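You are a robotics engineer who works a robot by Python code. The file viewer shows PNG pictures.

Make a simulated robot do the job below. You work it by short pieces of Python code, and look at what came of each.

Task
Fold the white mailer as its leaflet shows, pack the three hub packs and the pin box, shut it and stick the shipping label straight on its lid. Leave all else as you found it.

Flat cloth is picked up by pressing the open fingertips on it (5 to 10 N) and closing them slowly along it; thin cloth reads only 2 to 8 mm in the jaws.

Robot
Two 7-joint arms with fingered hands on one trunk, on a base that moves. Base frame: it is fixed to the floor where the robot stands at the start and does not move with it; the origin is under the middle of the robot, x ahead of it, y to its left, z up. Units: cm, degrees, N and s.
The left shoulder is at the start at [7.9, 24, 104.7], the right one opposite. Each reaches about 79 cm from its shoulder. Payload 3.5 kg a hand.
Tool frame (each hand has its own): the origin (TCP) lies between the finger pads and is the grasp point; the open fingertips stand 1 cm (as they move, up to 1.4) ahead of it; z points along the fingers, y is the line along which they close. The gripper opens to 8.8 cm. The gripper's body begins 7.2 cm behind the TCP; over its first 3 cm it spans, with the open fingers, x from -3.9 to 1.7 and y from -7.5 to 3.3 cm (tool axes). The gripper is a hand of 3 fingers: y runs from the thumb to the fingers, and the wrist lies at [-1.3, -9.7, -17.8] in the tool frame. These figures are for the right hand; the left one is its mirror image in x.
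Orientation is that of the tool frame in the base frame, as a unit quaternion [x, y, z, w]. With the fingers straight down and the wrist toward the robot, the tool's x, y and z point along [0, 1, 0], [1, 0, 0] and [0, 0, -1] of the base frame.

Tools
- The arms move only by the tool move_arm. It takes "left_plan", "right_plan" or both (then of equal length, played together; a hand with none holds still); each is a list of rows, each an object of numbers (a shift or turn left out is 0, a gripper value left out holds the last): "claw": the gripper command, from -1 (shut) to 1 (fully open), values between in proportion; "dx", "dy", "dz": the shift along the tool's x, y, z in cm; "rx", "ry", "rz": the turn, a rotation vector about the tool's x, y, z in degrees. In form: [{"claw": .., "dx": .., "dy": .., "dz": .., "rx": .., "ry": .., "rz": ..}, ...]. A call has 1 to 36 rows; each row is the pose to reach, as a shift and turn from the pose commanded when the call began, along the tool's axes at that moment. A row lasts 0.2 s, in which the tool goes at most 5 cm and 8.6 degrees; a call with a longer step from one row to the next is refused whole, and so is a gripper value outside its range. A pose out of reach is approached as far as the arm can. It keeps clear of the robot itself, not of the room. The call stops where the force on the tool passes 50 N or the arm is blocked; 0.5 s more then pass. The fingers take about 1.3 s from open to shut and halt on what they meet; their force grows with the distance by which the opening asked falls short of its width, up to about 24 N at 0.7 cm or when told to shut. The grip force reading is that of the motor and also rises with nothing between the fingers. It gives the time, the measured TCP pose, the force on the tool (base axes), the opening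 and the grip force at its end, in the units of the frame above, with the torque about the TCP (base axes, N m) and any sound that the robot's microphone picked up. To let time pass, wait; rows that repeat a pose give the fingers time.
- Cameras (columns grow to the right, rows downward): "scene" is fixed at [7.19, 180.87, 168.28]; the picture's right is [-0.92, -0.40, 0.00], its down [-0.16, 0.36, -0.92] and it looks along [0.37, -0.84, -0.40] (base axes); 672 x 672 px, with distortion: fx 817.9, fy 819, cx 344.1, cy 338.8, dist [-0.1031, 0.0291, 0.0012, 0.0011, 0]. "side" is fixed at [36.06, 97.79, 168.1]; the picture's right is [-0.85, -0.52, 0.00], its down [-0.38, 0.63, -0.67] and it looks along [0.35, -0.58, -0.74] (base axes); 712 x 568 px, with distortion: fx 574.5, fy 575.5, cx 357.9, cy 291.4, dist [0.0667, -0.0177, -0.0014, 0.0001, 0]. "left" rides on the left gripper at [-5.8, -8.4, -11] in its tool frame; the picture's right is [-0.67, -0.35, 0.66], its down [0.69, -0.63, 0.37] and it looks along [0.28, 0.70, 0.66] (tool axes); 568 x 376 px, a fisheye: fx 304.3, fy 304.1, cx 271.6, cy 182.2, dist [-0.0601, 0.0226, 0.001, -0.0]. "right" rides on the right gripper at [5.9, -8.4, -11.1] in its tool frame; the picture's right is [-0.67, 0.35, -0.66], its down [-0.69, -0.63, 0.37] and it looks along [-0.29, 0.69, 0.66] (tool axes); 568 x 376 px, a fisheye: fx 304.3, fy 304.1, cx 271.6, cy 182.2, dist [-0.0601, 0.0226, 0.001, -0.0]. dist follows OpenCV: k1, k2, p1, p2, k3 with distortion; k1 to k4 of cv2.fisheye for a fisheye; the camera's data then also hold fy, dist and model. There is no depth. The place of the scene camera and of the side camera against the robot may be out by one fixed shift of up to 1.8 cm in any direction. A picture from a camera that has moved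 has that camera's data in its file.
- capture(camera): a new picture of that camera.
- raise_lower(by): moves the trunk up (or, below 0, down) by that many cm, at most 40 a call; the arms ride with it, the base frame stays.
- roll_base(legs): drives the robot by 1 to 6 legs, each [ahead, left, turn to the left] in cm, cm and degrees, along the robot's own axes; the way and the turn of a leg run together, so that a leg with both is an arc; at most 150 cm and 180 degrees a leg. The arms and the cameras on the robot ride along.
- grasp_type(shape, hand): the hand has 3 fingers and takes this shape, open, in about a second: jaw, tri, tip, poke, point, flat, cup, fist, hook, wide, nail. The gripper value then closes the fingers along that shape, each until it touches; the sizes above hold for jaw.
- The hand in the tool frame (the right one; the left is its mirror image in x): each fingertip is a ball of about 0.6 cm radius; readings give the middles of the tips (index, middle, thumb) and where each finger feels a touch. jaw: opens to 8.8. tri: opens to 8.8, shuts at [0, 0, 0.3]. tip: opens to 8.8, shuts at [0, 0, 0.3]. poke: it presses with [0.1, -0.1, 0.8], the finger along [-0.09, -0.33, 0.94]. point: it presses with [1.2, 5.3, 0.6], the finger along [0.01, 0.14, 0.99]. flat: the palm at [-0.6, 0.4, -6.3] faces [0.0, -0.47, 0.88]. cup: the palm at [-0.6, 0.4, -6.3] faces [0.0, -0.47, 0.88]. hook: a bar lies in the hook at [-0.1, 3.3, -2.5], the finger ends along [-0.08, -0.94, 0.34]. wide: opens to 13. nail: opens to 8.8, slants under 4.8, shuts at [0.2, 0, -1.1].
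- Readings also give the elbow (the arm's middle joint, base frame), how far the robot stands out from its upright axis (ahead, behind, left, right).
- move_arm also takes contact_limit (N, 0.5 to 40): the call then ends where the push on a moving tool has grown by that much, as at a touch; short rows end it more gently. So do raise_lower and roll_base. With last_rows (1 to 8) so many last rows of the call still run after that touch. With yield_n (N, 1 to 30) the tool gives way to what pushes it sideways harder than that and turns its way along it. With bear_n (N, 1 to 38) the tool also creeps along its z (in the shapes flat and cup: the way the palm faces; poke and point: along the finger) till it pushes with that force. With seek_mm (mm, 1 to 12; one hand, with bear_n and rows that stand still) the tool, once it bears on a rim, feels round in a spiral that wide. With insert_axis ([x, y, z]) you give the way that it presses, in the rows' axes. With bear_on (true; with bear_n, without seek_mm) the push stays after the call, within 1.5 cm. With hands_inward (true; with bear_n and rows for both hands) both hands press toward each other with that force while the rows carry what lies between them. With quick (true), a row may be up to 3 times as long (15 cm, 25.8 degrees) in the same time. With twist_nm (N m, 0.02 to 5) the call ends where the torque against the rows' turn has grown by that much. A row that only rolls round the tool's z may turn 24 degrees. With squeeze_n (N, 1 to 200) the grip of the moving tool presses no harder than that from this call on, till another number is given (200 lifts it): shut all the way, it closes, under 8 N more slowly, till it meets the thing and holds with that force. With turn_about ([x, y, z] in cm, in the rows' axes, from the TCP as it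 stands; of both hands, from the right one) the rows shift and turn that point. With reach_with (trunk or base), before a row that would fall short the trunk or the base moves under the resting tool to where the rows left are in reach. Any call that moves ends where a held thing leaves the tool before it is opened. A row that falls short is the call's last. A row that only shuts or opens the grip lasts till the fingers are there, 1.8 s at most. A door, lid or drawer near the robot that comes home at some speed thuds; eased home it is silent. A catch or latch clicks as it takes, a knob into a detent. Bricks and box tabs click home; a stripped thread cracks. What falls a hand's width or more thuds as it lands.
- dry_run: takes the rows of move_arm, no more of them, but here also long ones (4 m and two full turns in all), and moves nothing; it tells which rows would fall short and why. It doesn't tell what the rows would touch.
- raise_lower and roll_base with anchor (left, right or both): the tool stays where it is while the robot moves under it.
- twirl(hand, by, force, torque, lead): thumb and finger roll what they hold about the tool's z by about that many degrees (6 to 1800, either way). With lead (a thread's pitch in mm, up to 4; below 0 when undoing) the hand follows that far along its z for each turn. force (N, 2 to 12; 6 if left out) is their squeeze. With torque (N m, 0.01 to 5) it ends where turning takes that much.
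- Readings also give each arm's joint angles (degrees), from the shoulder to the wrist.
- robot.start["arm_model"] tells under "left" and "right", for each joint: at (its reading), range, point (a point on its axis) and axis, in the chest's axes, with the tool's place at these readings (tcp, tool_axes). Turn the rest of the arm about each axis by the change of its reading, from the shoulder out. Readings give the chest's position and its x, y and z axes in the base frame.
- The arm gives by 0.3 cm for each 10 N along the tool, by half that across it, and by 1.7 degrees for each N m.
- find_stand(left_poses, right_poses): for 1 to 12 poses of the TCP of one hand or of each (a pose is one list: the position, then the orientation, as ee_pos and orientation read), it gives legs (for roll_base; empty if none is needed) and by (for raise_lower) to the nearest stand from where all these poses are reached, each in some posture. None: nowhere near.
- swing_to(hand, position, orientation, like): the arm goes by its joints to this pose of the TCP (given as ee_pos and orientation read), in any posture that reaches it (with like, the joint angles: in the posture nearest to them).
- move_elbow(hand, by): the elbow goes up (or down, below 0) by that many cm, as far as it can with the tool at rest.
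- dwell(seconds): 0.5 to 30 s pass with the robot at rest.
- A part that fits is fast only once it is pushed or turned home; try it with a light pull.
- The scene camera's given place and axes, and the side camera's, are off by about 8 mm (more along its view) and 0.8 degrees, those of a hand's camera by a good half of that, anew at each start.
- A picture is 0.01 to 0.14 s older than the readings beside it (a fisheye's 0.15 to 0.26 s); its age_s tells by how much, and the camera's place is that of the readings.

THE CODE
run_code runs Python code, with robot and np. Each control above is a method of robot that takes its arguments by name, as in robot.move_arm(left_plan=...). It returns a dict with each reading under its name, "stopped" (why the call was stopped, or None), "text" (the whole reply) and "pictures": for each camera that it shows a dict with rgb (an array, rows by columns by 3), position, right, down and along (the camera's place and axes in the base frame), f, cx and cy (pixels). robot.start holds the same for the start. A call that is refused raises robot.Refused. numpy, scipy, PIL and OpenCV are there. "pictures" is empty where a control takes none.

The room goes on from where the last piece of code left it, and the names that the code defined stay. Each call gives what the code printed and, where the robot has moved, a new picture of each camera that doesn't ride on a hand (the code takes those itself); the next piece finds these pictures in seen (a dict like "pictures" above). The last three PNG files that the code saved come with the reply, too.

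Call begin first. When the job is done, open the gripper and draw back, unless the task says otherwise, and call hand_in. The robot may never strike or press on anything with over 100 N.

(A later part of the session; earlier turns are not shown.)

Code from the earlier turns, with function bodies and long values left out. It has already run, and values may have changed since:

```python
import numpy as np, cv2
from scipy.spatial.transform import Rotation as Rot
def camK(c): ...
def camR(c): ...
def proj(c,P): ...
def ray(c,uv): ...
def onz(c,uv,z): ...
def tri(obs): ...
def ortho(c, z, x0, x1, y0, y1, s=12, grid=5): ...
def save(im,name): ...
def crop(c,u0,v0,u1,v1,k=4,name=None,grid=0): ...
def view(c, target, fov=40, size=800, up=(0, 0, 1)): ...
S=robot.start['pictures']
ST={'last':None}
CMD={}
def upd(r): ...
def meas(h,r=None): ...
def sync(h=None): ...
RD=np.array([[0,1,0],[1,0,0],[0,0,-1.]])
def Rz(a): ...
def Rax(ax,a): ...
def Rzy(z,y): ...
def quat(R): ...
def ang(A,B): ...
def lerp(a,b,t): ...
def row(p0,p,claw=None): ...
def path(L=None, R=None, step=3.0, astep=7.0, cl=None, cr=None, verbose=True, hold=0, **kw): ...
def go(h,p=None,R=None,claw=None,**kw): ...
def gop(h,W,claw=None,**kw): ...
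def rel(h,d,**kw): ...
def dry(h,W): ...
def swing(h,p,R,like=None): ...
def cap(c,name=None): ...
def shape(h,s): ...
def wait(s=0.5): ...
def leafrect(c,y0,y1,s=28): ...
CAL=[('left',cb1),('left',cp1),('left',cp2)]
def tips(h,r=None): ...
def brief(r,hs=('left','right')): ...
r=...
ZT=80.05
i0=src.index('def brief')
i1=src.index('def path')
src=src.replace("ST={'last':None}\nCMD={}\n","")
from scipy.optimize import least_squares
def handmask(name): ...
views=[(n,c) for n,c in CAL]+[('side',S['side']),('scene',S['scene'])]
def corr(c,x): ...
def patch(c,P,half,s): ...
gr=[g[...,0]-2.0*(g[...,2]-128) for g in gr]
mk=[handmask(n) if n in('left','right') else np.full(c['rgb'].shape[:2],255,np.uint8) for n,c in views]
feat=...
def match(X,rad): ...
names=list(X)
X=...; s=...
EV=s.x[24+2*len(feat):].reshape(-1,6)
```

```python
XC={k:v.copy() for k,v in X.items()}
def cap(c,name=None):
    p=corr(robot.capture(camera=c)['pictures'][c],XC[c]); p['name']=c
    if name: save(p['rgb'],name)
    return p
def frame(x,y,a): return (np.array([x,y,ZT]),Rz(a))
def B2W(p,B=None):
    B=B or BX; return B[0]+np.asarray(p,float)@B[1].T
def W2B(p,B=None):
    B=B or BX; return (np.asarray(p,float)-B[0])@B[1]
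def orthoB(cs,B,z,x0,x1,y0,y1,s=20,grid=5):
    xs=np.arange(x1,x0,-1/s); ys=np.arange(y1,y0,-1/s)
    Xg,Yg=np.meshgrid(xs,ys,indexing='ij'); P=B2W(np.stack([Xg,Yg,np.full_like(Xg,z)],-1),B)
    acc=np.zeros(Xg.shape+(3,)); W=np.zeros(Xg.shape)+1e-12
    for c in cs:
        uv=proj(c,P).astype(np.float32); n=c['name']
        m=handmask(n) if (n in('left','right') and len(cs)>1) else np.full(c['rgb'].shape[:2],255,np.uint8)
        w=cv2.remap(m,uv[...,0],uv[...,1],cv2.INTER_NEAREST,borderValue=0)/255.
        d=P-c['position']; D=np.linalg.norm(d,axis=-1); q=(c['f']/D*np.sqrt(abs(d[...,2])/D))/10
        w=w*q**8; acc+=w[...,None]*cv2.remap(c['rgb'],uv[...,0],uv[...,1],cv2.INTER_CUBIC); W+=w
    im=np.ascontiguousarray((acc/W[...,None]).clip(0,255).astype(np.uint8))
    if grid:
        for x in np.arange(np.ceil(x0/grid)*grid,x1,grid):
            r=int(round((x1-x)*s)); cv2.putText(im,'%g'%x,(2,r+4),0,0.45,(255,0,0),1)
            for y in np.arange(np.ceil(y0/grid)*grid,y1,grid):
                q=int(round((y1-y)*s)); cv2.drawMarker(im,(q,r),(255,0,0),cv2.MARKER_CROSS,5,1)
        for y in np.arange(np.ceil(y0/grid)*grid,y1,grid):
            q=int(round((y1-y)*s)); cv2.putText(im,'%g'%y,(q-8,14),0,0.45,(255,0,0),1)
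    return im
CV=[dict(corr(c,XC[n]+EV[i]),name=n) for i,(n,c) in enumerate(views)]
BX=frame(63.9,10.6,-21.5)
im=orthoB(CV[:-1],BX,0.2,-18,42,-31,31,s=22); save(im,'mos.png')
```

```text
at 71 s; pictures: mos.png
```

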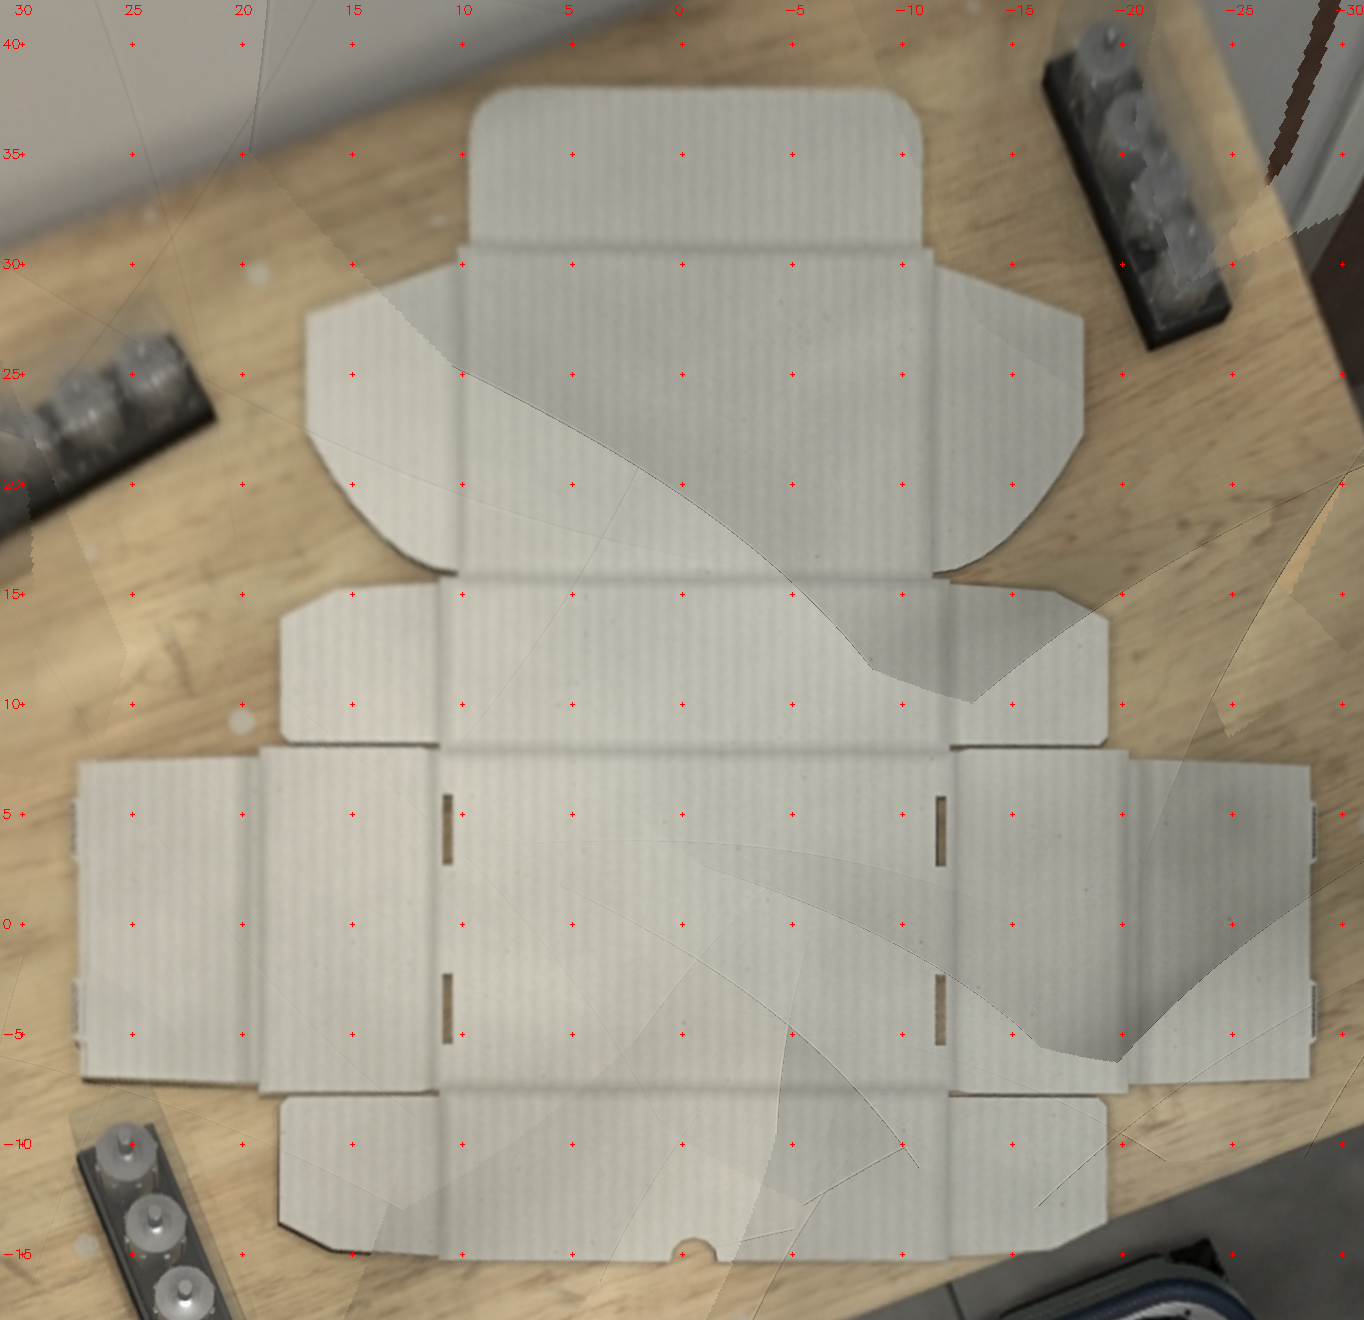

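```python
BX=(B2W([0.2,-0.57,0]),Rz(-21.5)); print(BX[0])
lib3=r'''
AM=robot.start['arm_model']
def chest(r=None):
    r=r or ST['last']; return np.array(r['chest position']),np.array(r['chest axes']).T
def fk(h,q,ch=None,full=False):
    m=AM[h]; R=np.eye(3); t=np.zeros(3); pts=[]; axs=[]
    for i in range(7):
        p=np.array(m['point'][i]); a=np.array(m['axis'][i]); a=a/np.linalg.norm(a)
        pts.append(R@p+t); axs.append(R@a)
        th=np.radians(q[i]-m['at'][i]); K=np.array([[0,-a[2],a[1]],[a[2],0,-a[0]],[-a[1],a[0],0]])
        Ri=np.eye(3)+np.sin(th)*K+(1-np.cos(th))*K@K
        t=t+R@(p-Ri@p); R=R@Ri
    cp,cR=ch or chest()
    P=cp+cR@(R@np.array(m['tcp'])+t); Q=cR@R@np.array(m['tool_axes']).T
    if full: return P,Q,cp+np.array(pts)@cR.T,np.array(axs)@cR.T
    return P,Q
def ik(h,p,R,q0,ch=None,n=60):
    lim=np.array(AM[h]['range']); q=np.array(q0,float); mid=lim.mean(1); half=(lim[:,1]-lim[:,0])/2
    for it in range(n):
        P,Q,pts,axs=fk(h,q,ch,True)
        e=np.r_[p-P,20*Rot.from_matrix(R@Q.T).as_rotvec()]
        J=np.r_[np.cross(axs,P-pts).T,20*axs.T]
        Ji=J.T@np.linalg.inv(J@J.T+1.0*np.eye(6))
        u=(q-mid)/half; g=-u**5*0.15
        dq=Ji@e+((np.eye(7)-np.linalg.pinv(J)@J)@g if it<n-10 else 0)
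        dq*=min(1,0.35/(np.abs(dq).max()+1e-9))
        q=np.clip(q+np.degrees(dq),lim[:,0]+2,lim[:,1]-2)
    P,Q,pts,axs=fk(h,q,ch,True)
    return q,np.linalg.norm(p-P)+ang(Q,R)/3,pts
def iks(h,p,R,ch=None,N=24,show=True):
    lim=np.array(AM[h]['range']); rng=np.random.default_rng(0); out=[]
    for k in range(N):
        q,e,pts=ik(h,np.array(p,float),R,rng.uniform(lim[:,0]*.8,lim[:,1]*.8),ch)
        if e<0.3 and all(np.abs(q-o[0]).max()>25 for o in out): out.append((q,np.minimum(q-lim[:,0],lim[:,1]-q).min(),pts))
    out.sort(key=lambda o:-o[1])
    if show:
        for q,mg,pts in out: print(q.round(0),'margin %.0f'%mg,'elbow',pts[3].round(0),'wrist',pts[5].round(0))
    return out
def joints(h): return np.array(ST['last'][h+'_joint angles'])
'''
open('lib3.py','w').write(lib3); exec(lib3)
for h in ['left','right']:
    print(h,joints(h),fk(h,joints(h))[0],meas(h)[0])
print('right'); o=iks('right',(58,0,82),Rz(30)@RD)
print('left'); o=iks('left',(58,18,82),Rz(-30)@RD)
```

```text
[63.87717781  9.99636174 80.05      ]
left [  34.2   84.9   14.9  131.8  117.8 -115.1   86.5] [ 49.88447655  42.13378126 100.20467444] [50.02 42.15 99.9 ]
right [ 163.   104.7 -133.   126.  -117.1   77.  -149. ] [ 54.08791301 -21.82228995 101.91364567] [ 54.31 -21.94 101.62]
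right
[  49.   34.  -26.  118.   73. -110.   60.] margin 26 elbow [ 36. -26.  85.] wrist [ 50.  -6. 100.]
[ 96.  64. -89. 120.  68. -59.  80.] margin 24 elbow [ 41. -32. 108.] wrist [ 50.  -6. 100.]
[ 112.   62. -109.  119. -142.   47. -117.] margin 22 elbow [ 42. -29. 114.] wrist [ 50.  -6. 100.]
left
[  51.   32.  -27.  117.   72. -111.   62.] margin 27 elbow [36. 45. 85.] wrist [ 50.  24. 100.]
[ 97.  60. -88. 118.  68. -61.  82.] margin 26 elbow [ 42.  50. 108.] wrist [ 50.  24. 100.]
[ 111.   59. -106.  118. -143.   50. -117.] margin 21 elbow [ 43.  48. 114.] wrist [ 50.  24. 100.]
at 71 s; pictures: none, as the robot has not moved
```

```python
go('right',(55,-28,106),RD)
o=iks('right',(55,-25,104),RD)
```

```text
t=72.6
 right p=[54.93, -27.76, 105.88] F=[-0.4, 0.9, 0.4] w=0.41 g=0.1 err=[-0.07  0.24 -0.12] 0.4deg
[ 13. 118.  19. 114. 119. -73.  60.] margin 29 elbow [ 20. -40. 119.] wrist [ 45. -26. 122.]
[ 57. 103. -16. 118. 117. -91.  68.] margin 26 elbow [ 23. -42. 113.] wrist [ 45. -26. 122.]
[114. 108. -78. 120. 115. -82.  65.] margin 24 elbow [ 22. -42. 116.] wrist [ 45. -26. 122.]
[ 136.   -6.  102.  120.  -43. -110.  -49.] margin 17 elbow [ 41.   2. 119.] wrist [ 45. -26. 122.]
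[  73.  106.  -34.  119. -113.   86. -164.] margin 8 elbow [ 22. -42. 115.] wrist [ 45. -26. 122.]
[  51.   77.    7.  117. -153.  130.  170.] margin 2 elbow [ 30. -41. 103.] wrist [ 45. -26. 122.]
at 73 s; pictures: scene, side
```

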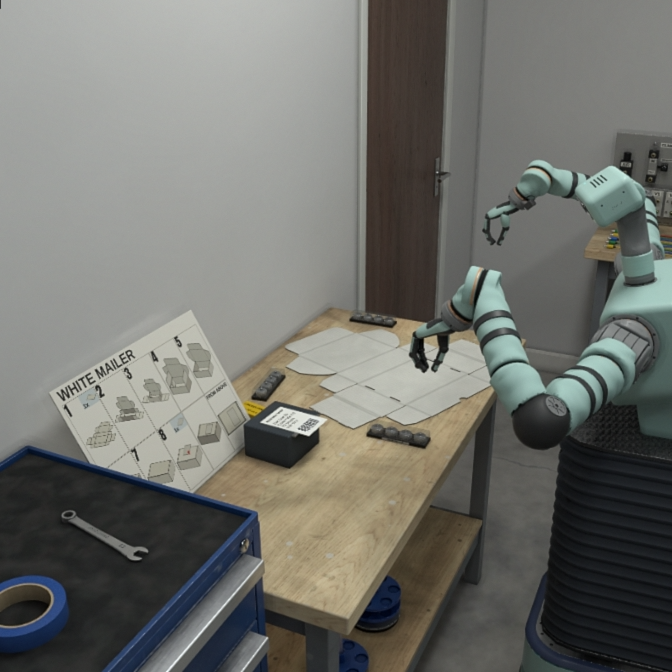

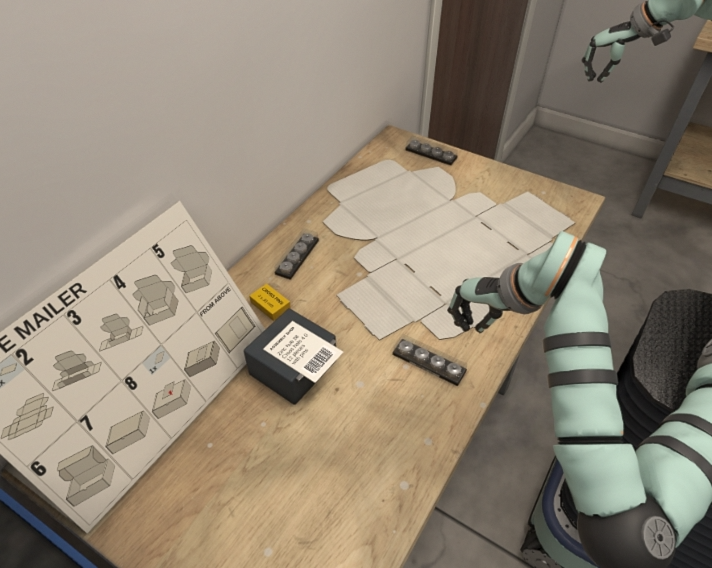

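```python
q,e,pts=ik('right',np.array([55,-25,104.]),RD,[40,75,0,125,100,-105,80]); print(q,e,pts[3])
swing('right',(55,-25,104),RD,like=q)
```

```text
[ 53.50604979 100.40956736 -10.85027731 117.34161462 116.94984519
 -94.59840568  69.37277269] 4.252348992237842e-14 [ 23.56014623 -42.44994278 112.27367981]
t=77.5
 right p=[55.04, -25.01, 103.95] F=[-0.5, 1.0, 0.9] w=0.41 g=0.2 err=[0. 0. 0.] 0.0deg
 joints [55.9, 102.7, -14.1, 117.5, 117.6, -92.2, 68.0] elbow [22.65, -42.39, 113.22]
at 78 s; pictures: scene, side
```

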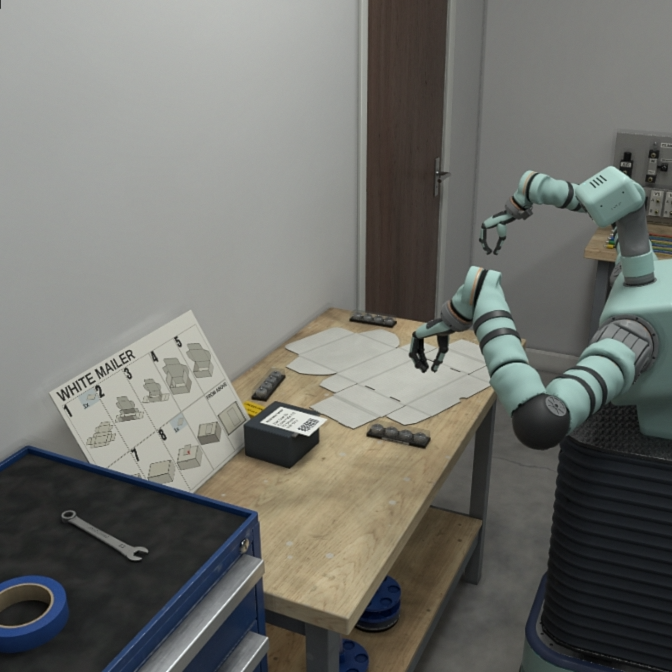

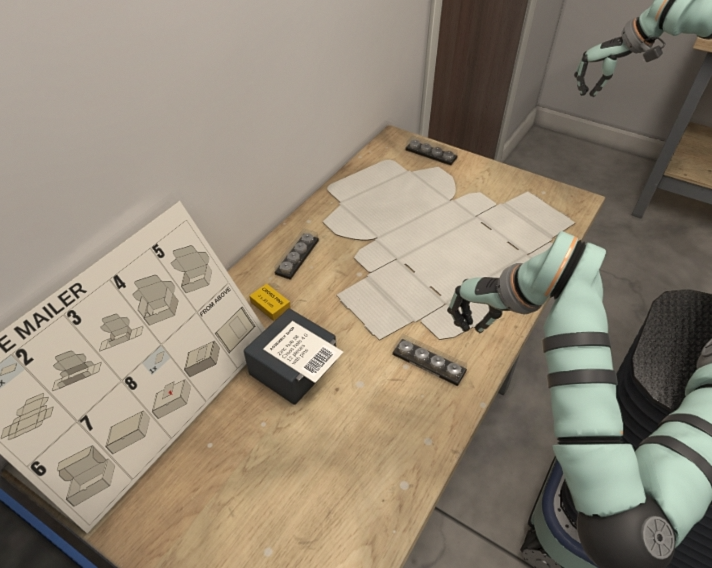

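```python
go('right',(62,-4,95),RD)
Rl=Rz(-55)@Rax([0,1,0],-45)@RD
camt=np.array([-5.8,-8.4,-11])
pl=np.array([58,22,103])-Rl@camt; print(pl)
go('left',pl,Rl)
ims=[]
def sideview(c,h,half=14,s=14):
    # view in the tool's y-z plane (x=0)
    p,R=meas(h); Zg,Yg=np.meshgrid(np.arange(-22,6,1/s),np.arange(12,-16,-1/s),indexing='ij')
    P=p+Yg[...,None]*R[:,1]+Zg[...,None]*R[:,2]; uv=proj(c,P).astype(np.float32)
    im=np.ascontiguousarray(cv2.remap(c['rgb'],uv[...,0],uv[...,1],cv2.INTER_CUBIC))
    for z in range(-20,6,5):
        for y in range(-15,12,5): cv2.drawMarker(im,(int((12-y)*s),int((z+22)*s)),(255,0,0) if (y or z) else (0,0,255),cv2.MARKER_CROSS,7,1)
    return im
for sh,cl in [('jaw',1),('jaw',-1),('nail',1),('nail',0),('nail',-1),('tip',-1),('poke',None),('point',None),('flat',None),('hook',None),('wide',1),('fist',None)]:
    if ST['last']['right_shape']!=sh: shape('right',sh)
    if cl is not None: r=go('right',claw=cl,hold=3,verbose=False)
    r=wait(0.5); print(sh,cl,r['right_fingertips'],r['right_width'])
    im=sideview(cap('left'),'right'); cv2.putText(im,'%s %s'%(sh,cl),(5,20),0,0.7,(255,255,0),2); ims.append(im)
save(np.vstack([np.hstack(ims[i:i+4]) for i in (0,4,8)]),'m.png')
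```

```text
t=79.7
 right p=[61.91, -3.85, 95.13] F=[0.2, -0.6, -0.5] w=0.41 g=0.2 err=[-0.09  0.15  0.13] 0.3deg
[ 70.61932974  14.0897208  101.16152237]
t=82.6
 left p=[70.59, 14.07, 100.9] F=[-0.1, 1.0, -0.2] w=0.49 g=0.0 err=[-0.03 -0.02 -0.26] 0.5deg
jaw 1 [[0.6, 5.07, 0.15], [-0.86, 5.04, 0.44], [0.0, -5.01, 0.06]] 8.1
jaw -1 [[0.41, -0.24, 0.21], [-0.99, 0.0, 0.21], [-0.25, 0.18, -0.05]] 0.0
right nail [[0.08, 4.66, 0.3], [-0.83, -0.54, -3.86], [-0.14, -4.63, 0.25]] None
nail 1 [[0.05, 5.01, 0.2], [-0.89, -0.25, -3.95], [0.02, -5.0, 0.09]] 8.26
nail 0 [[0.08, 2.79, -1.13], [-0.82, -0.32, -3.87], [-0.1, -2.8, -1.16]] 4.34
nail -1 [[0.33, 0.11, -1.1], [-0.71, -0.36, -4.68], [0.21, -0.49, -1.21]] 0.02
right tip [[-0.05, 4.49, 0.37], [-0.71, -0.27, -4.14], [-0.02, -4.65, 0.18]] None
tip -1 [[0.31, -0.37, 0.13], [-0.75, -0.3, -4.22], [-0.63, -0.01, 0.11]] 0.0
right poke [[0.12, 0.39, 0.45], [-0.79, -0.16, -3.38], [1.04, 0.22, -3.2]] None
poke None [[0.19, -0.1, 0.22], [-0.76, -0.33, -4.02], [0.59, -0.35, -3.48]] 0.0
right point [[1.19, 5.72, -0.14], [-0.81, -0.69, -4.31], [1.57, 2.8, -2.3]] None
point None [[1.27, 5.3, -0.05], [-0.8, -0.63, -4.76], [1.53, 2.55, -2.31]] 8.06
right flat [[1.01, 8.05, -1.9], [-0.91, 8.11, -0.93], [3.53, 4.64, -3.91]] None
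flat None [[1.05, 8.17, -2.01], [-0.84, 8.91, -1.59], [3.44, 4.76, -4.03]] 0.02
right hook [[0.7, 3.04, -1.25], [-0.9, 3.25, -0.79], [4.1, 4.08, -3.45]] None
hook None [[0.75, 2.82, -1.41], [-0.84, 3.07, -0.91], [4.12, 4.18, -3.67]] 4.01
right wide [[0.48, 6.82, -1.18], [-0.84, 6.81, -0.99], [0.79, -6.33, -0.81]] None
wide 1 [[0.44, 7.0, -1.2], [-0.89, 7.14, -1.1], [0.02, -7.13, -1.31]] 12.98
right fist [[0.36, -0.52, -4.39], [-0.85, -0.64, -4.62], [1.77, 1.86, -1.64]] None
fist None [[0.37, -0.5, -4.77], [-0.81, -0.48, -4.79], [1.73, 1.43, -1.6]] 0.0
at 120 s; pictures: scene, side, m.png
```

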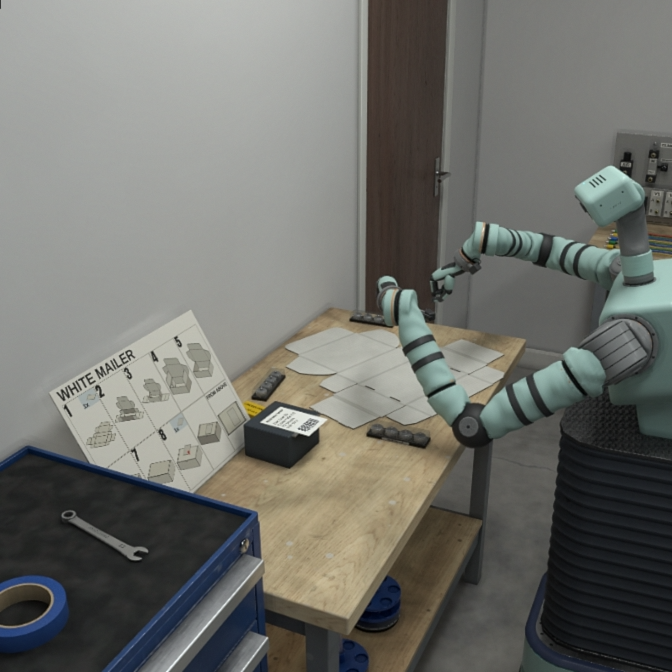

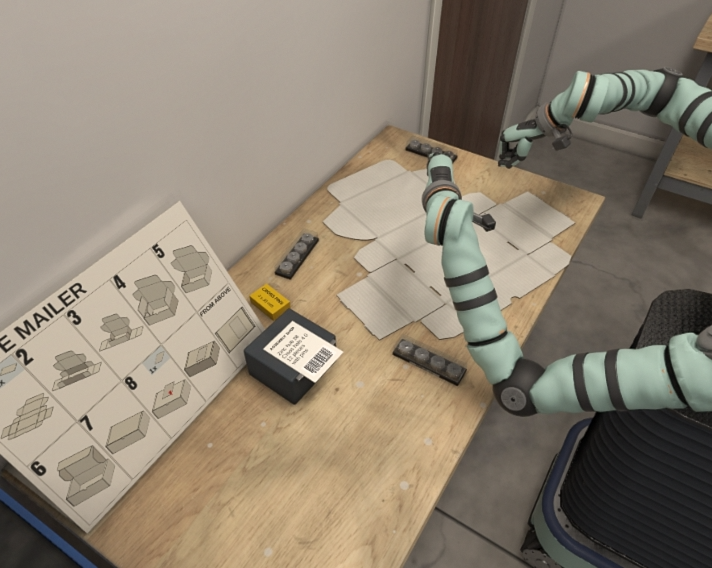

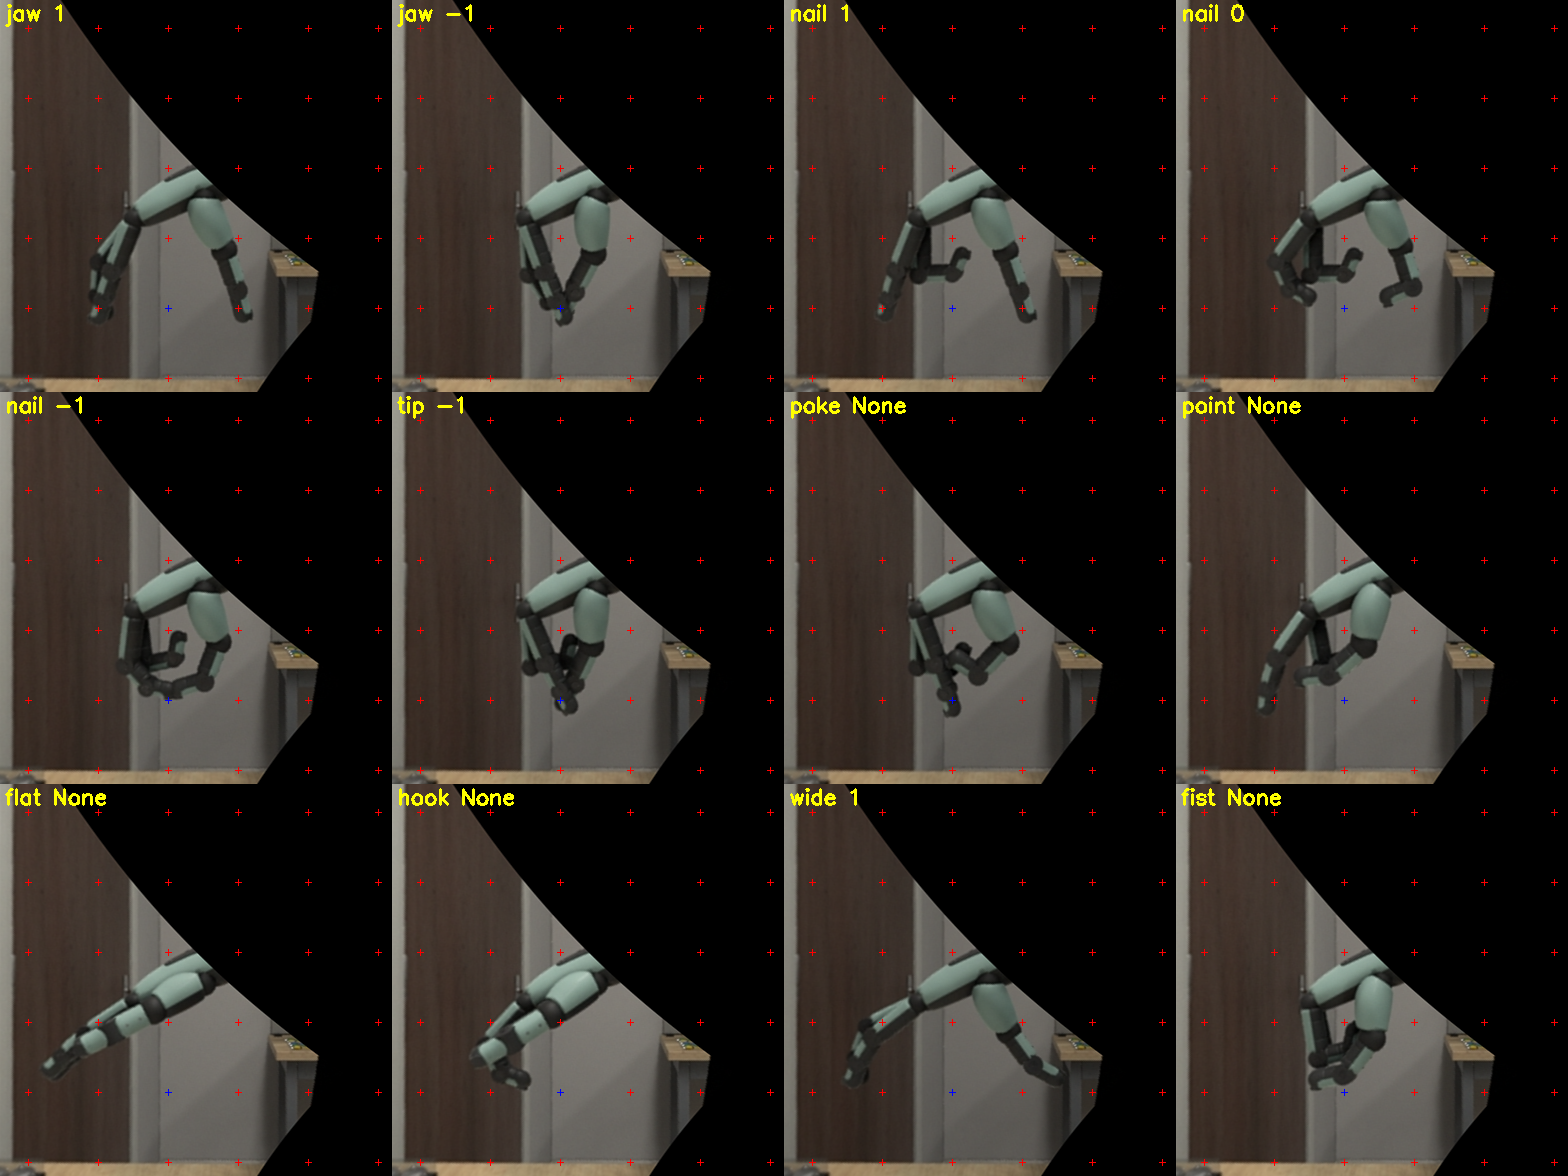

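```python
def brief(r,hs=('left','right')):
    s='t=%.1f'%r['clock']+(' STOP=%s'%r['stopped'] if r['stopped'] else '')
    for h in hs:
        s+='\n %s p=%s F=%s w=%s'%(h,r[h+'_ee_pos'],r.get(h+'_mean force',r[h+'_wrist_force']),r[h+'_width'])
        if h in CMD:
            m=meas(h,r); s+=' err=%s %.1f°'%(np.round(m[0]-CMD[h][0],2),ang(m[1],CMD[h][1]))
        s+=' elb=%s q=%s'%(np.round(r[h+'_elbow']).astype(int),np.round(r[h+'_joint angles']).astype(int))
    known=set(robot.start.keys())
    for k in r:
        if k not in known and 'joints allow' not in k and 'mean force' not in k and not k.startswith('stopped in'): s+='\n  %s: %s'%(k,r[k])
    print(s)
brief(ST['last'])
shape('right','jaw')
path(L=[((60,25,100),RD)],R=[((60,-8,98),RD)],cl=-0.8,cr=-0.8)
r=upd(robot.raise_lower(by=8,anchor='both')); sync(); brief(r); print(r['chest position'],r['chest axes'],r['stands out'],r['trunk travel left (down, up)'])
```

```text
t=120.2
 left p=[70.59, 14.1, 100.87] F=[0.18, -0.17, -0.06] w=0.49 err=[-0.03  0.01 -0.29] 0.3° elb=[40 40 88] q=[ 61  23  -4  96  83 -68  -2]
 right p=[62.06, -4.04, 95.19] F=[-0.25, 0.19, -0.27] w=0.0 err=[ 0.06 -0.04  0.19] 0.3° elb=[ 42 -31 105] q=[  85   58  -47  115   96 -117  107]
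right jaw [[0.56, 4.48, 0.4], [-0.9, 4.54, 0.4], [0.31, -4.46, 0.24]] None
t=124.3
 left p=[59.97, 25.11, 99.92] F=[0.1, -0.5, 0.5] w=0.82 err=[-0.03  0.11 -0.08] 0.5° elb=[ 42  50 103] q=[  82   53  -32  117  110 -138  116]
 right p=[59.82, -8.09, 97.88] F=[-0.9, 0.6, 0.1] w=0.86 err=[-0.18 -0.09 -0.12] 0.3° elb=[ 39 -34 106] q=[  83   66  -42  120  103 -117  105]
t=126.2
 left p=[60.18, 25.09, 99.93] F=[-0.3, 1.3, 0.5] w=0.82 err=[0. 0. 0.] 0.0° elb=[ 38  48 104] q=[  61   42  -30  112   86 -129  100]
 right p=[59.9, -8.07, 97.81] F=[0.2, 0.3, 0.2] w=0.86 err=[0. 0. 0.] 0.0° elb=[ 36 -34 109] q=[  67   58  -45  114   84 -106   96]
[7.86, 9.88, 114.19] [[0.9886, 0.0015, -0.1505], [-0.0014, 1.0, 0.0002], [0.1505, 0.0, 0.9886]] [58.4, 25.2, 45.3, 50.4] [-22.1, 23.3]
at 126 s; pictures: scene, side
```

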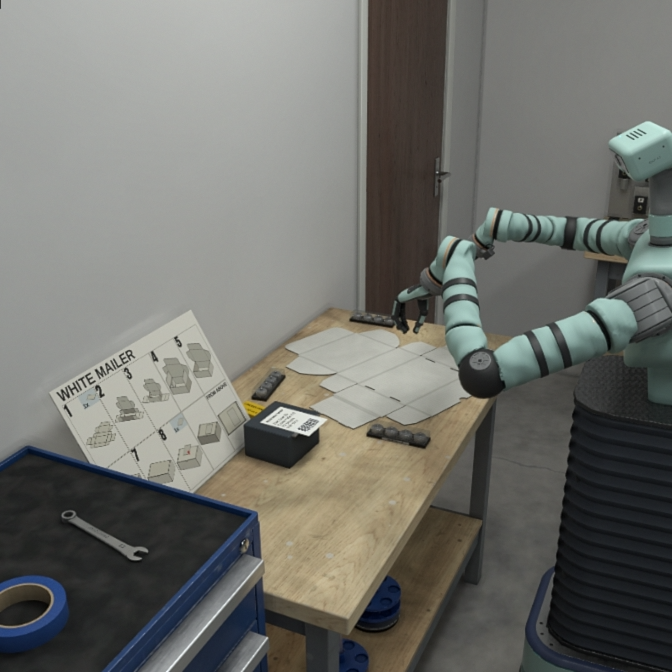

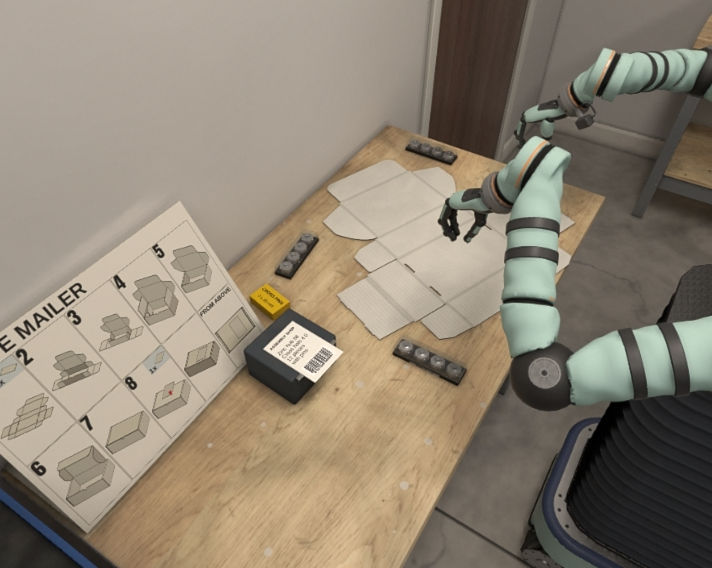

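```python
def touchinfo(h,r=None):
    r=r or ST['last']; return r.get(h+'_touch')
RL=Rz(-35)@RD; RR=Rz(15)@RD
pl=B2W([0,9,0]); pr=B2W([0,-9,0])
path(L=[(pl+[0,0,6],RL),(pl+[0,0,2],RL)],R=[(pr+[0,0,6],RR),(pr+[0,0,2],RR)],hold=2)
for z in [1.5,1.4,1.3,1.2,1.1,1.0]:
    r=path(L=[(pl+[0,0,z],RL)],R=[(pr+[0,0,z],RR)],hold=3,verbose=False)
    print(z,r['left_mean force'],r['right_mean force'],(tips('left')[:,2]-ZT).round(2),(tips('right')[:,2]-ZT).round(2))
    if min(r['left_mean force'][2],r['right_mean force'][2])>4: break
brief(r)
```

```text
t=128.3
 left p=[67.01, 18.56, 82.0] F=[-0.21, -0.11, -0.03] w=0.83 err=[-0.17  0.19 -0.05] 0.4° elb=[36 41 96] q=[ 53  26 -34  78  64 -76  26]
 right p=[60.71, 1.76, 82.23] F=[-0.23, 0.16, -0.15] w=0.86 err=[0.13 0.14 0.18] 0.3° elb=[ 36 -27  99] q=[ 57  39 -55 100  56 -83  76]
1.5 [0.07, -0.22, 0.05] [0.29, 0.12, 0.24] [1.14 1.14 1.41] [1.56 1.49 1.48]
1.4 [-0.39, 0.01, -0.01] [0.08, 0.22, 0.24] [1.15 1.15 1.42] [1.41 1.34 1.33]
1.3 [0.07, 0.25, 0.16] [0.16, 0.07, 0.02] [0.98 0.98 1.25] [1.23 1.16 1.15]
1.2 [0.46, 0.32, 2.12] [-0.17, 0.0, 0.23] [0.84 0.84 1.11] [1.24 1.17 1.16]
1.1 [0.33, 0.33, 2.08] [0.32, -0.43, 0.52] [0.93 0.88 1.1 ] [0.98 0.91 0.97]
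1.0 [0.73, 0.15, 3.76] [-0.21, 0.13, 3.48] [0.92 0.87 1.09] [0.97 0.9  0.96]
t=133.8
 left p=[66.94, 18.43, 81.25] F=[0.73, 0.15, 3.76] w=0.91 err=[-0.24  0.06  0.2 ] 0.3° elb=[36 41 96] q=[ 53  26 -34  77  63 -75  26]
 right p=[60.54, 1.63, 81.28] F=[-0.21, 0.13, 3.48] w=0.89 err=[-0.04  0.01  0.23] 0.3° elb=[ 36 -27  99] q=[ 56  38 -55  99  54 -81  76]
  left_touch: [[-0.78, 1.05, 0.97], None, [-0.28, -1.35, 0.98]]
  right_touch: [[0.8, 1.01, 0.97], None, [0.26, -1.45, 1.05]]
at 134 s; pictures: scene, side
```

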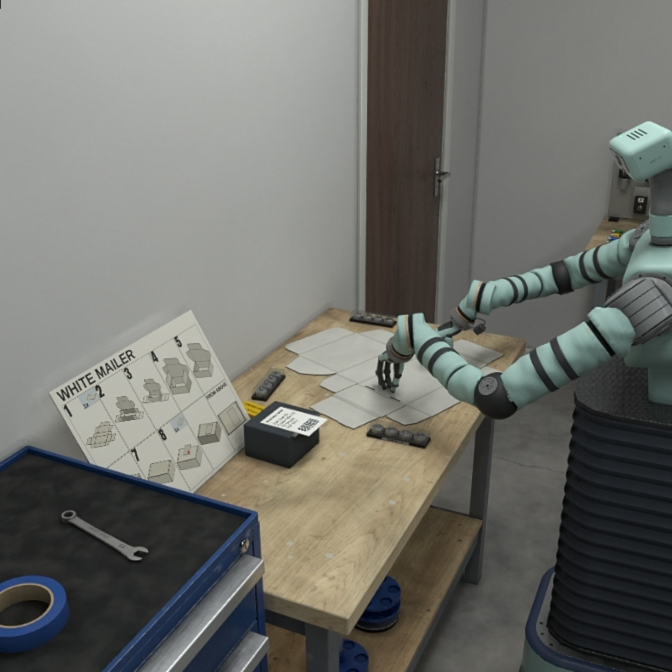

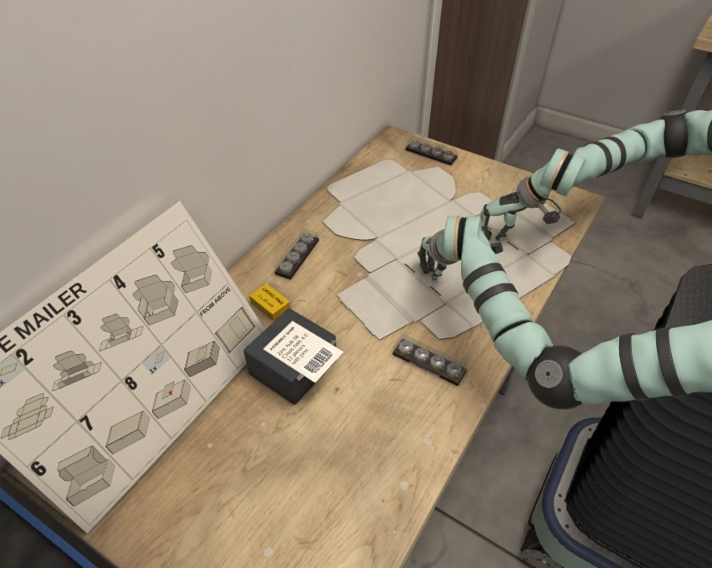

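```python
def carry(B0,B1,pose,turn=True):
    Rr=B1[1]@B0[1].T
    return (B1[0]+Rr@(pose[0]-B0[0]), Rr@pose[1] if turn else pose[1])
path(L=[(pl+[0,0,0.92],RL)],R=[(pr+[0,0,0.92],RR)],verbose=False)
Bs=[frame(63.6,7.7,-17),frame(63.2,6.3,-12.5),frame(60,4.5,-6),frame(53.5,3,0)]
l0,r0=CMD['left'],CMD['right']
r=path(L=[carry(BX,b,l0) for b in Bs],R=[carry(BX,b,r0) for b in Bs],step=0.7,astep=2,hold=3)
BX=Bs[-1]
```

```text
t=140.4
 left p=[53.31, 12.28, 81.26] F=[3.34, 0.45, 9.61] w=0.85 err=[-0.19  0.28  0.29] 0.4° elb=[29 38 89] q=[  37   15  -39  108   41 -107   73]
 right p=[53.48, -5.95, 81.24] F=[1.41, -0.11, 5.26] w=0.83 err=[-0.02  0.05  0.27] 0.3° elb=[ 30 -36 102] q=[ 46  59 -54 115  63 -62  47]
  left_touch: [[-0.82, 1.17, 0.99], None, [-0.27, -1.39, 0.94]]
  right_touch: [[0.84, 1.22, 1.02], None, [0.34, -1.41, 1.06]]
at 140 s; pictures: scene, side
```

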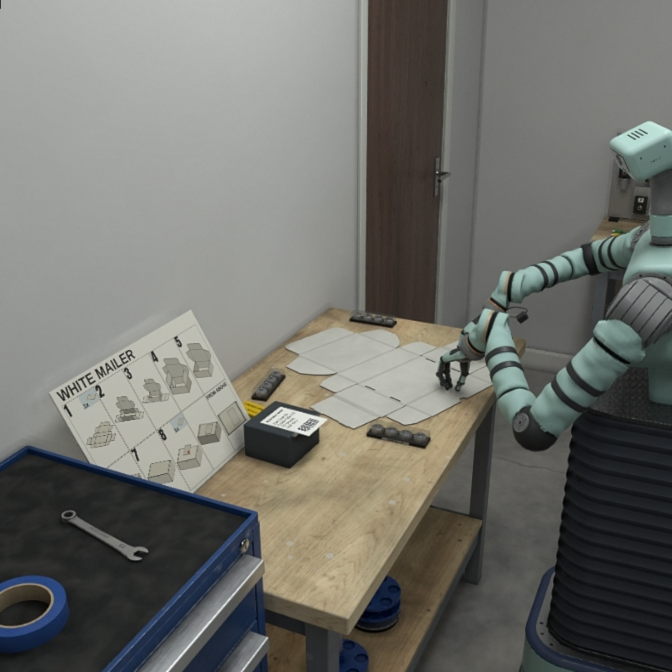

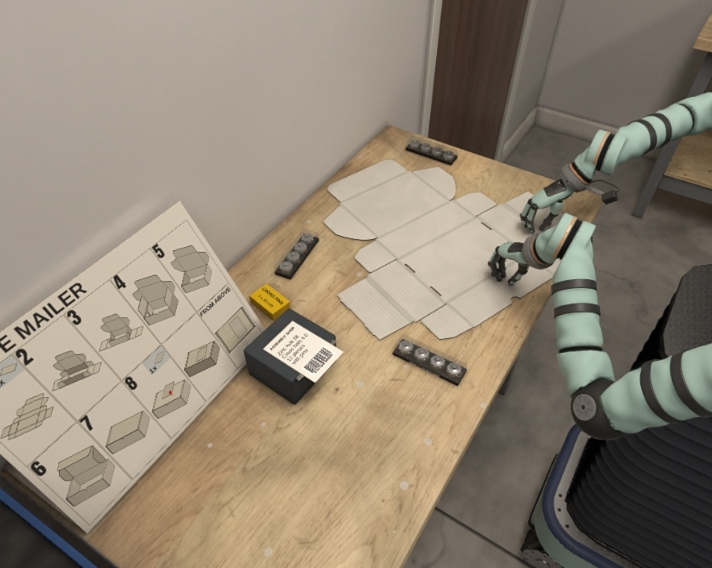

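```python
BX=frame(63.877,9.996,-21.5)
path(L=[(CMD['left'][0]+[0,0,4],None)],R=[(CMD['right'][0]+[0,0,4],None)],verbose=False)
RL=Rz(-30)@RD; RR=Rz(0)@RD
pl=B2W([0,8.5,0]); pr=B2W([0,-8,0])
path(L=[(pl+[0,0,4],RL),(pl+[0,0,2],RL)],R=[(pr+[0,0,4],RR),(pr+[0,0,2],RR)],cl=1,cr=1,hold=2)
cl_=cap('left'); cr_=cap('right')
save(orthoB([cl_,cr_],BX,0.2,-18,42,-31,31,s=14),'o.png')
for z in [1.4,1.2,1.1,1.0,0.9,0.8,0.7]:
    r=path(L=[(pl+[0,0,z],RL)],R=[(pr+[0,0,z],RR)],hold=3,verbose=False)
    print(z,r['left_mean force'],r['right_mean force'],(tips('left')[:,2]-ZT).round(2),(tips('right')[:,2]-ZT).round(2))
    if min(r['left_mean force'][2],r['right_mean force'][2])>4: break
brief(r); print(r['left_fingertips'],r['right_fingertips'])
```

```text
t=143.9
 left p=[66.78, 18.03, 81.97] F=[0.11, -0.27, -0.53] w=8.69 err=[-0.21  0.13 -0.08] 0.2° elb=[35 40 95] q=[ 51  22 -30  79  58 -80  32]
 right p=[60.77, 2.76, 82.18] F=[0.47, -0.37, 0.32] w=8.77 err=[-0.17  0.21  0.13] 0.2° elb=[ 37 -24  99] q=[ 59  34 -58  97  55 -96  98]
1.4 [0.07, -0.03, 0.14] [-0.03, -0.11, 0.02] [1.08 0.98 1.28] [1.31 1.18 1.41]
1.2 [0.26, -0.03, 0.17] [0.13, 0.09, 0.09] [0.96 0.91 1.15] [1.22 1.09 1.32]
1.1 [0.12, -0.15, 0.11] [0.03, -0.08, 0.12] [0.94 0.92 1.14] [1.05 0.92 1.15]
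1.0 [-0.17, 0.29, 2.73] [-0.2, 0.16, 1.6] [0.96 0.95 1.11] [0.98 0.85 1.06]
0.9 [-0.63, -0.09, 4.78] [-1.25, -0.1, 3.72] [0.92 0.83 0.96] [1.02 0.8  1.06]
0.8 [-0.58, 0.18, 7.32] [-1.8, -0.52, 5.25] [1.09 0.97 1.06] [0.95 0.85 0.99]
t=149.9
 left p=[66.76, 18.07, 81.28] F=[-0.58, 0.18, 7.32] w=8.53 err=[-0.23  0.17  0.43] 0.8° elb=[35 40 95] q=[ 50  22 -30  78  56 -77  30]
 right p=[60.92, 2.8, 81.18] F=[-1.8, -0.52, 5.25] w=8.79 err=[-0.02  0.25  0.33] 0.5° elb=[ 37 -24  99] q=[ 58  34 -58  96  52 -93  97]
  left_touch: [None, [0.78, 5.3, 0.9], None]
  right_touch: [None, [-0.79, 5.23, 1.03], None]
[[-0.48, 4.82, 0.2], [0.91, 5.14, 0.33], [-0.01, -4.98, 0.11]] [[0.51, 4.89, 0.22], [-0.92, 4.89, 0.32], [-0.07, -4.97, 0.1]]
at 150 s; pictures: scene, side, o.png
```

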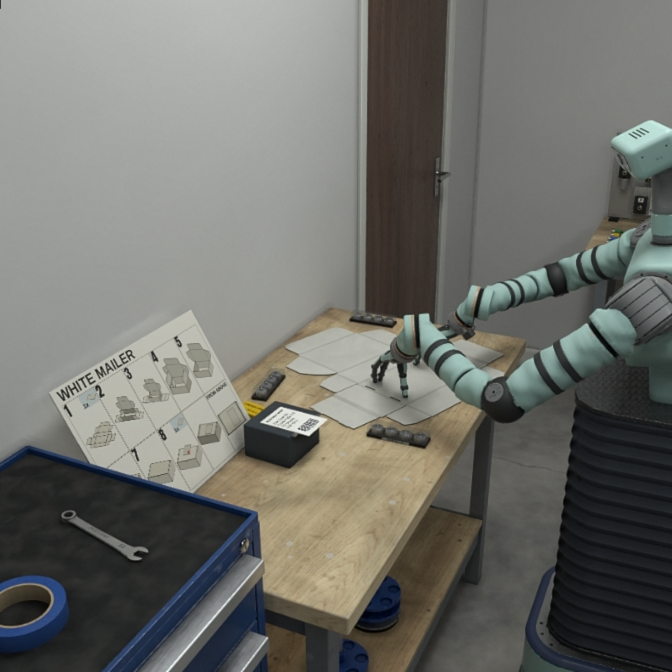

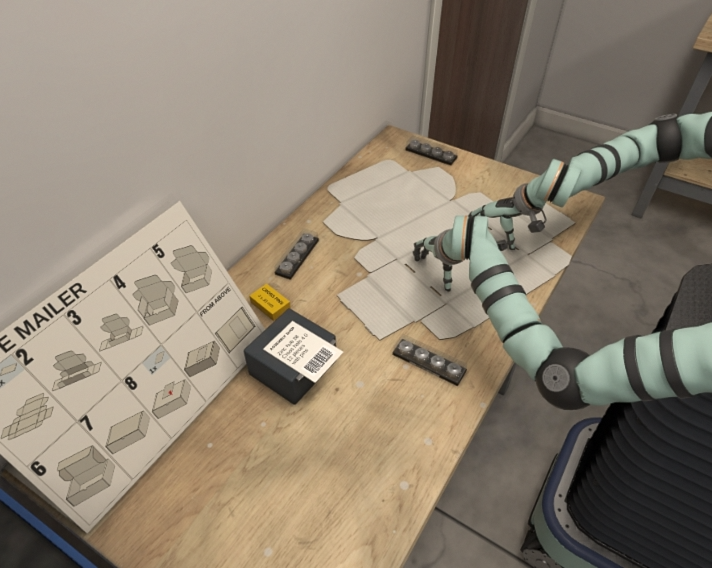

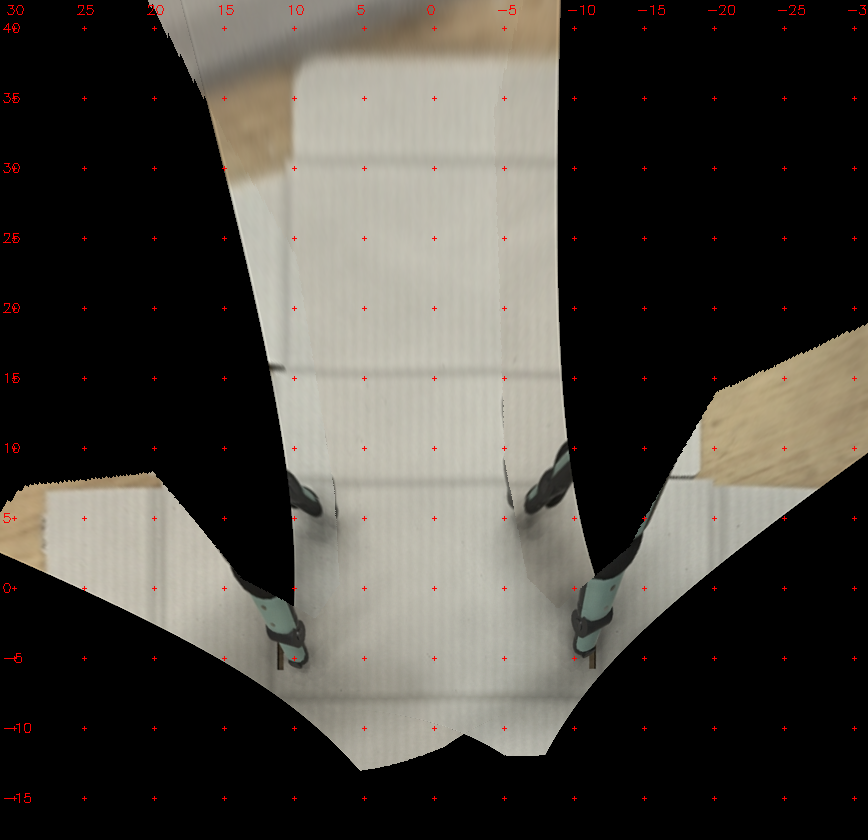

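```python
l0,r0=CMD['left'],CMD['right']
b=frame(63.6,8.5,-19)
r=path(L=[carry(BX,b,l0)],R=[carry(BX,b,r0)],step=0.5,astep=2,hold=3)
cl_=cap('left'); cr_=cap('right')
save(orthoB([cl_,cr_],BX,0.2,-18,42,-31,31,s=14),'o.png')
```

```text
t=151.8
 left p=[66.37, 16.67, 81.18] F=[1.13, 2.93, 6.7] w=8.53 err=[0.   0.13 0.33] 1.1° elb=[35 39 94] q=[ 50  20 -31  79  52 -79  36]
 right p=[61.08, 1.04, 81.2] F=[0.79, 0.66, 2.36] w=8.8 err=[0.08 0.1  0.35] 0.7° elb=[ 37 -25 100] q=[ 57  37 -58  97  52 -89  92]
  left_touch: [None, [0.75, 5.34, 0.94], None]
  right_touch: [None, [-0.79, 5.39, 0.88], None]
at 152 s; pictures: scene, side, o.png
```

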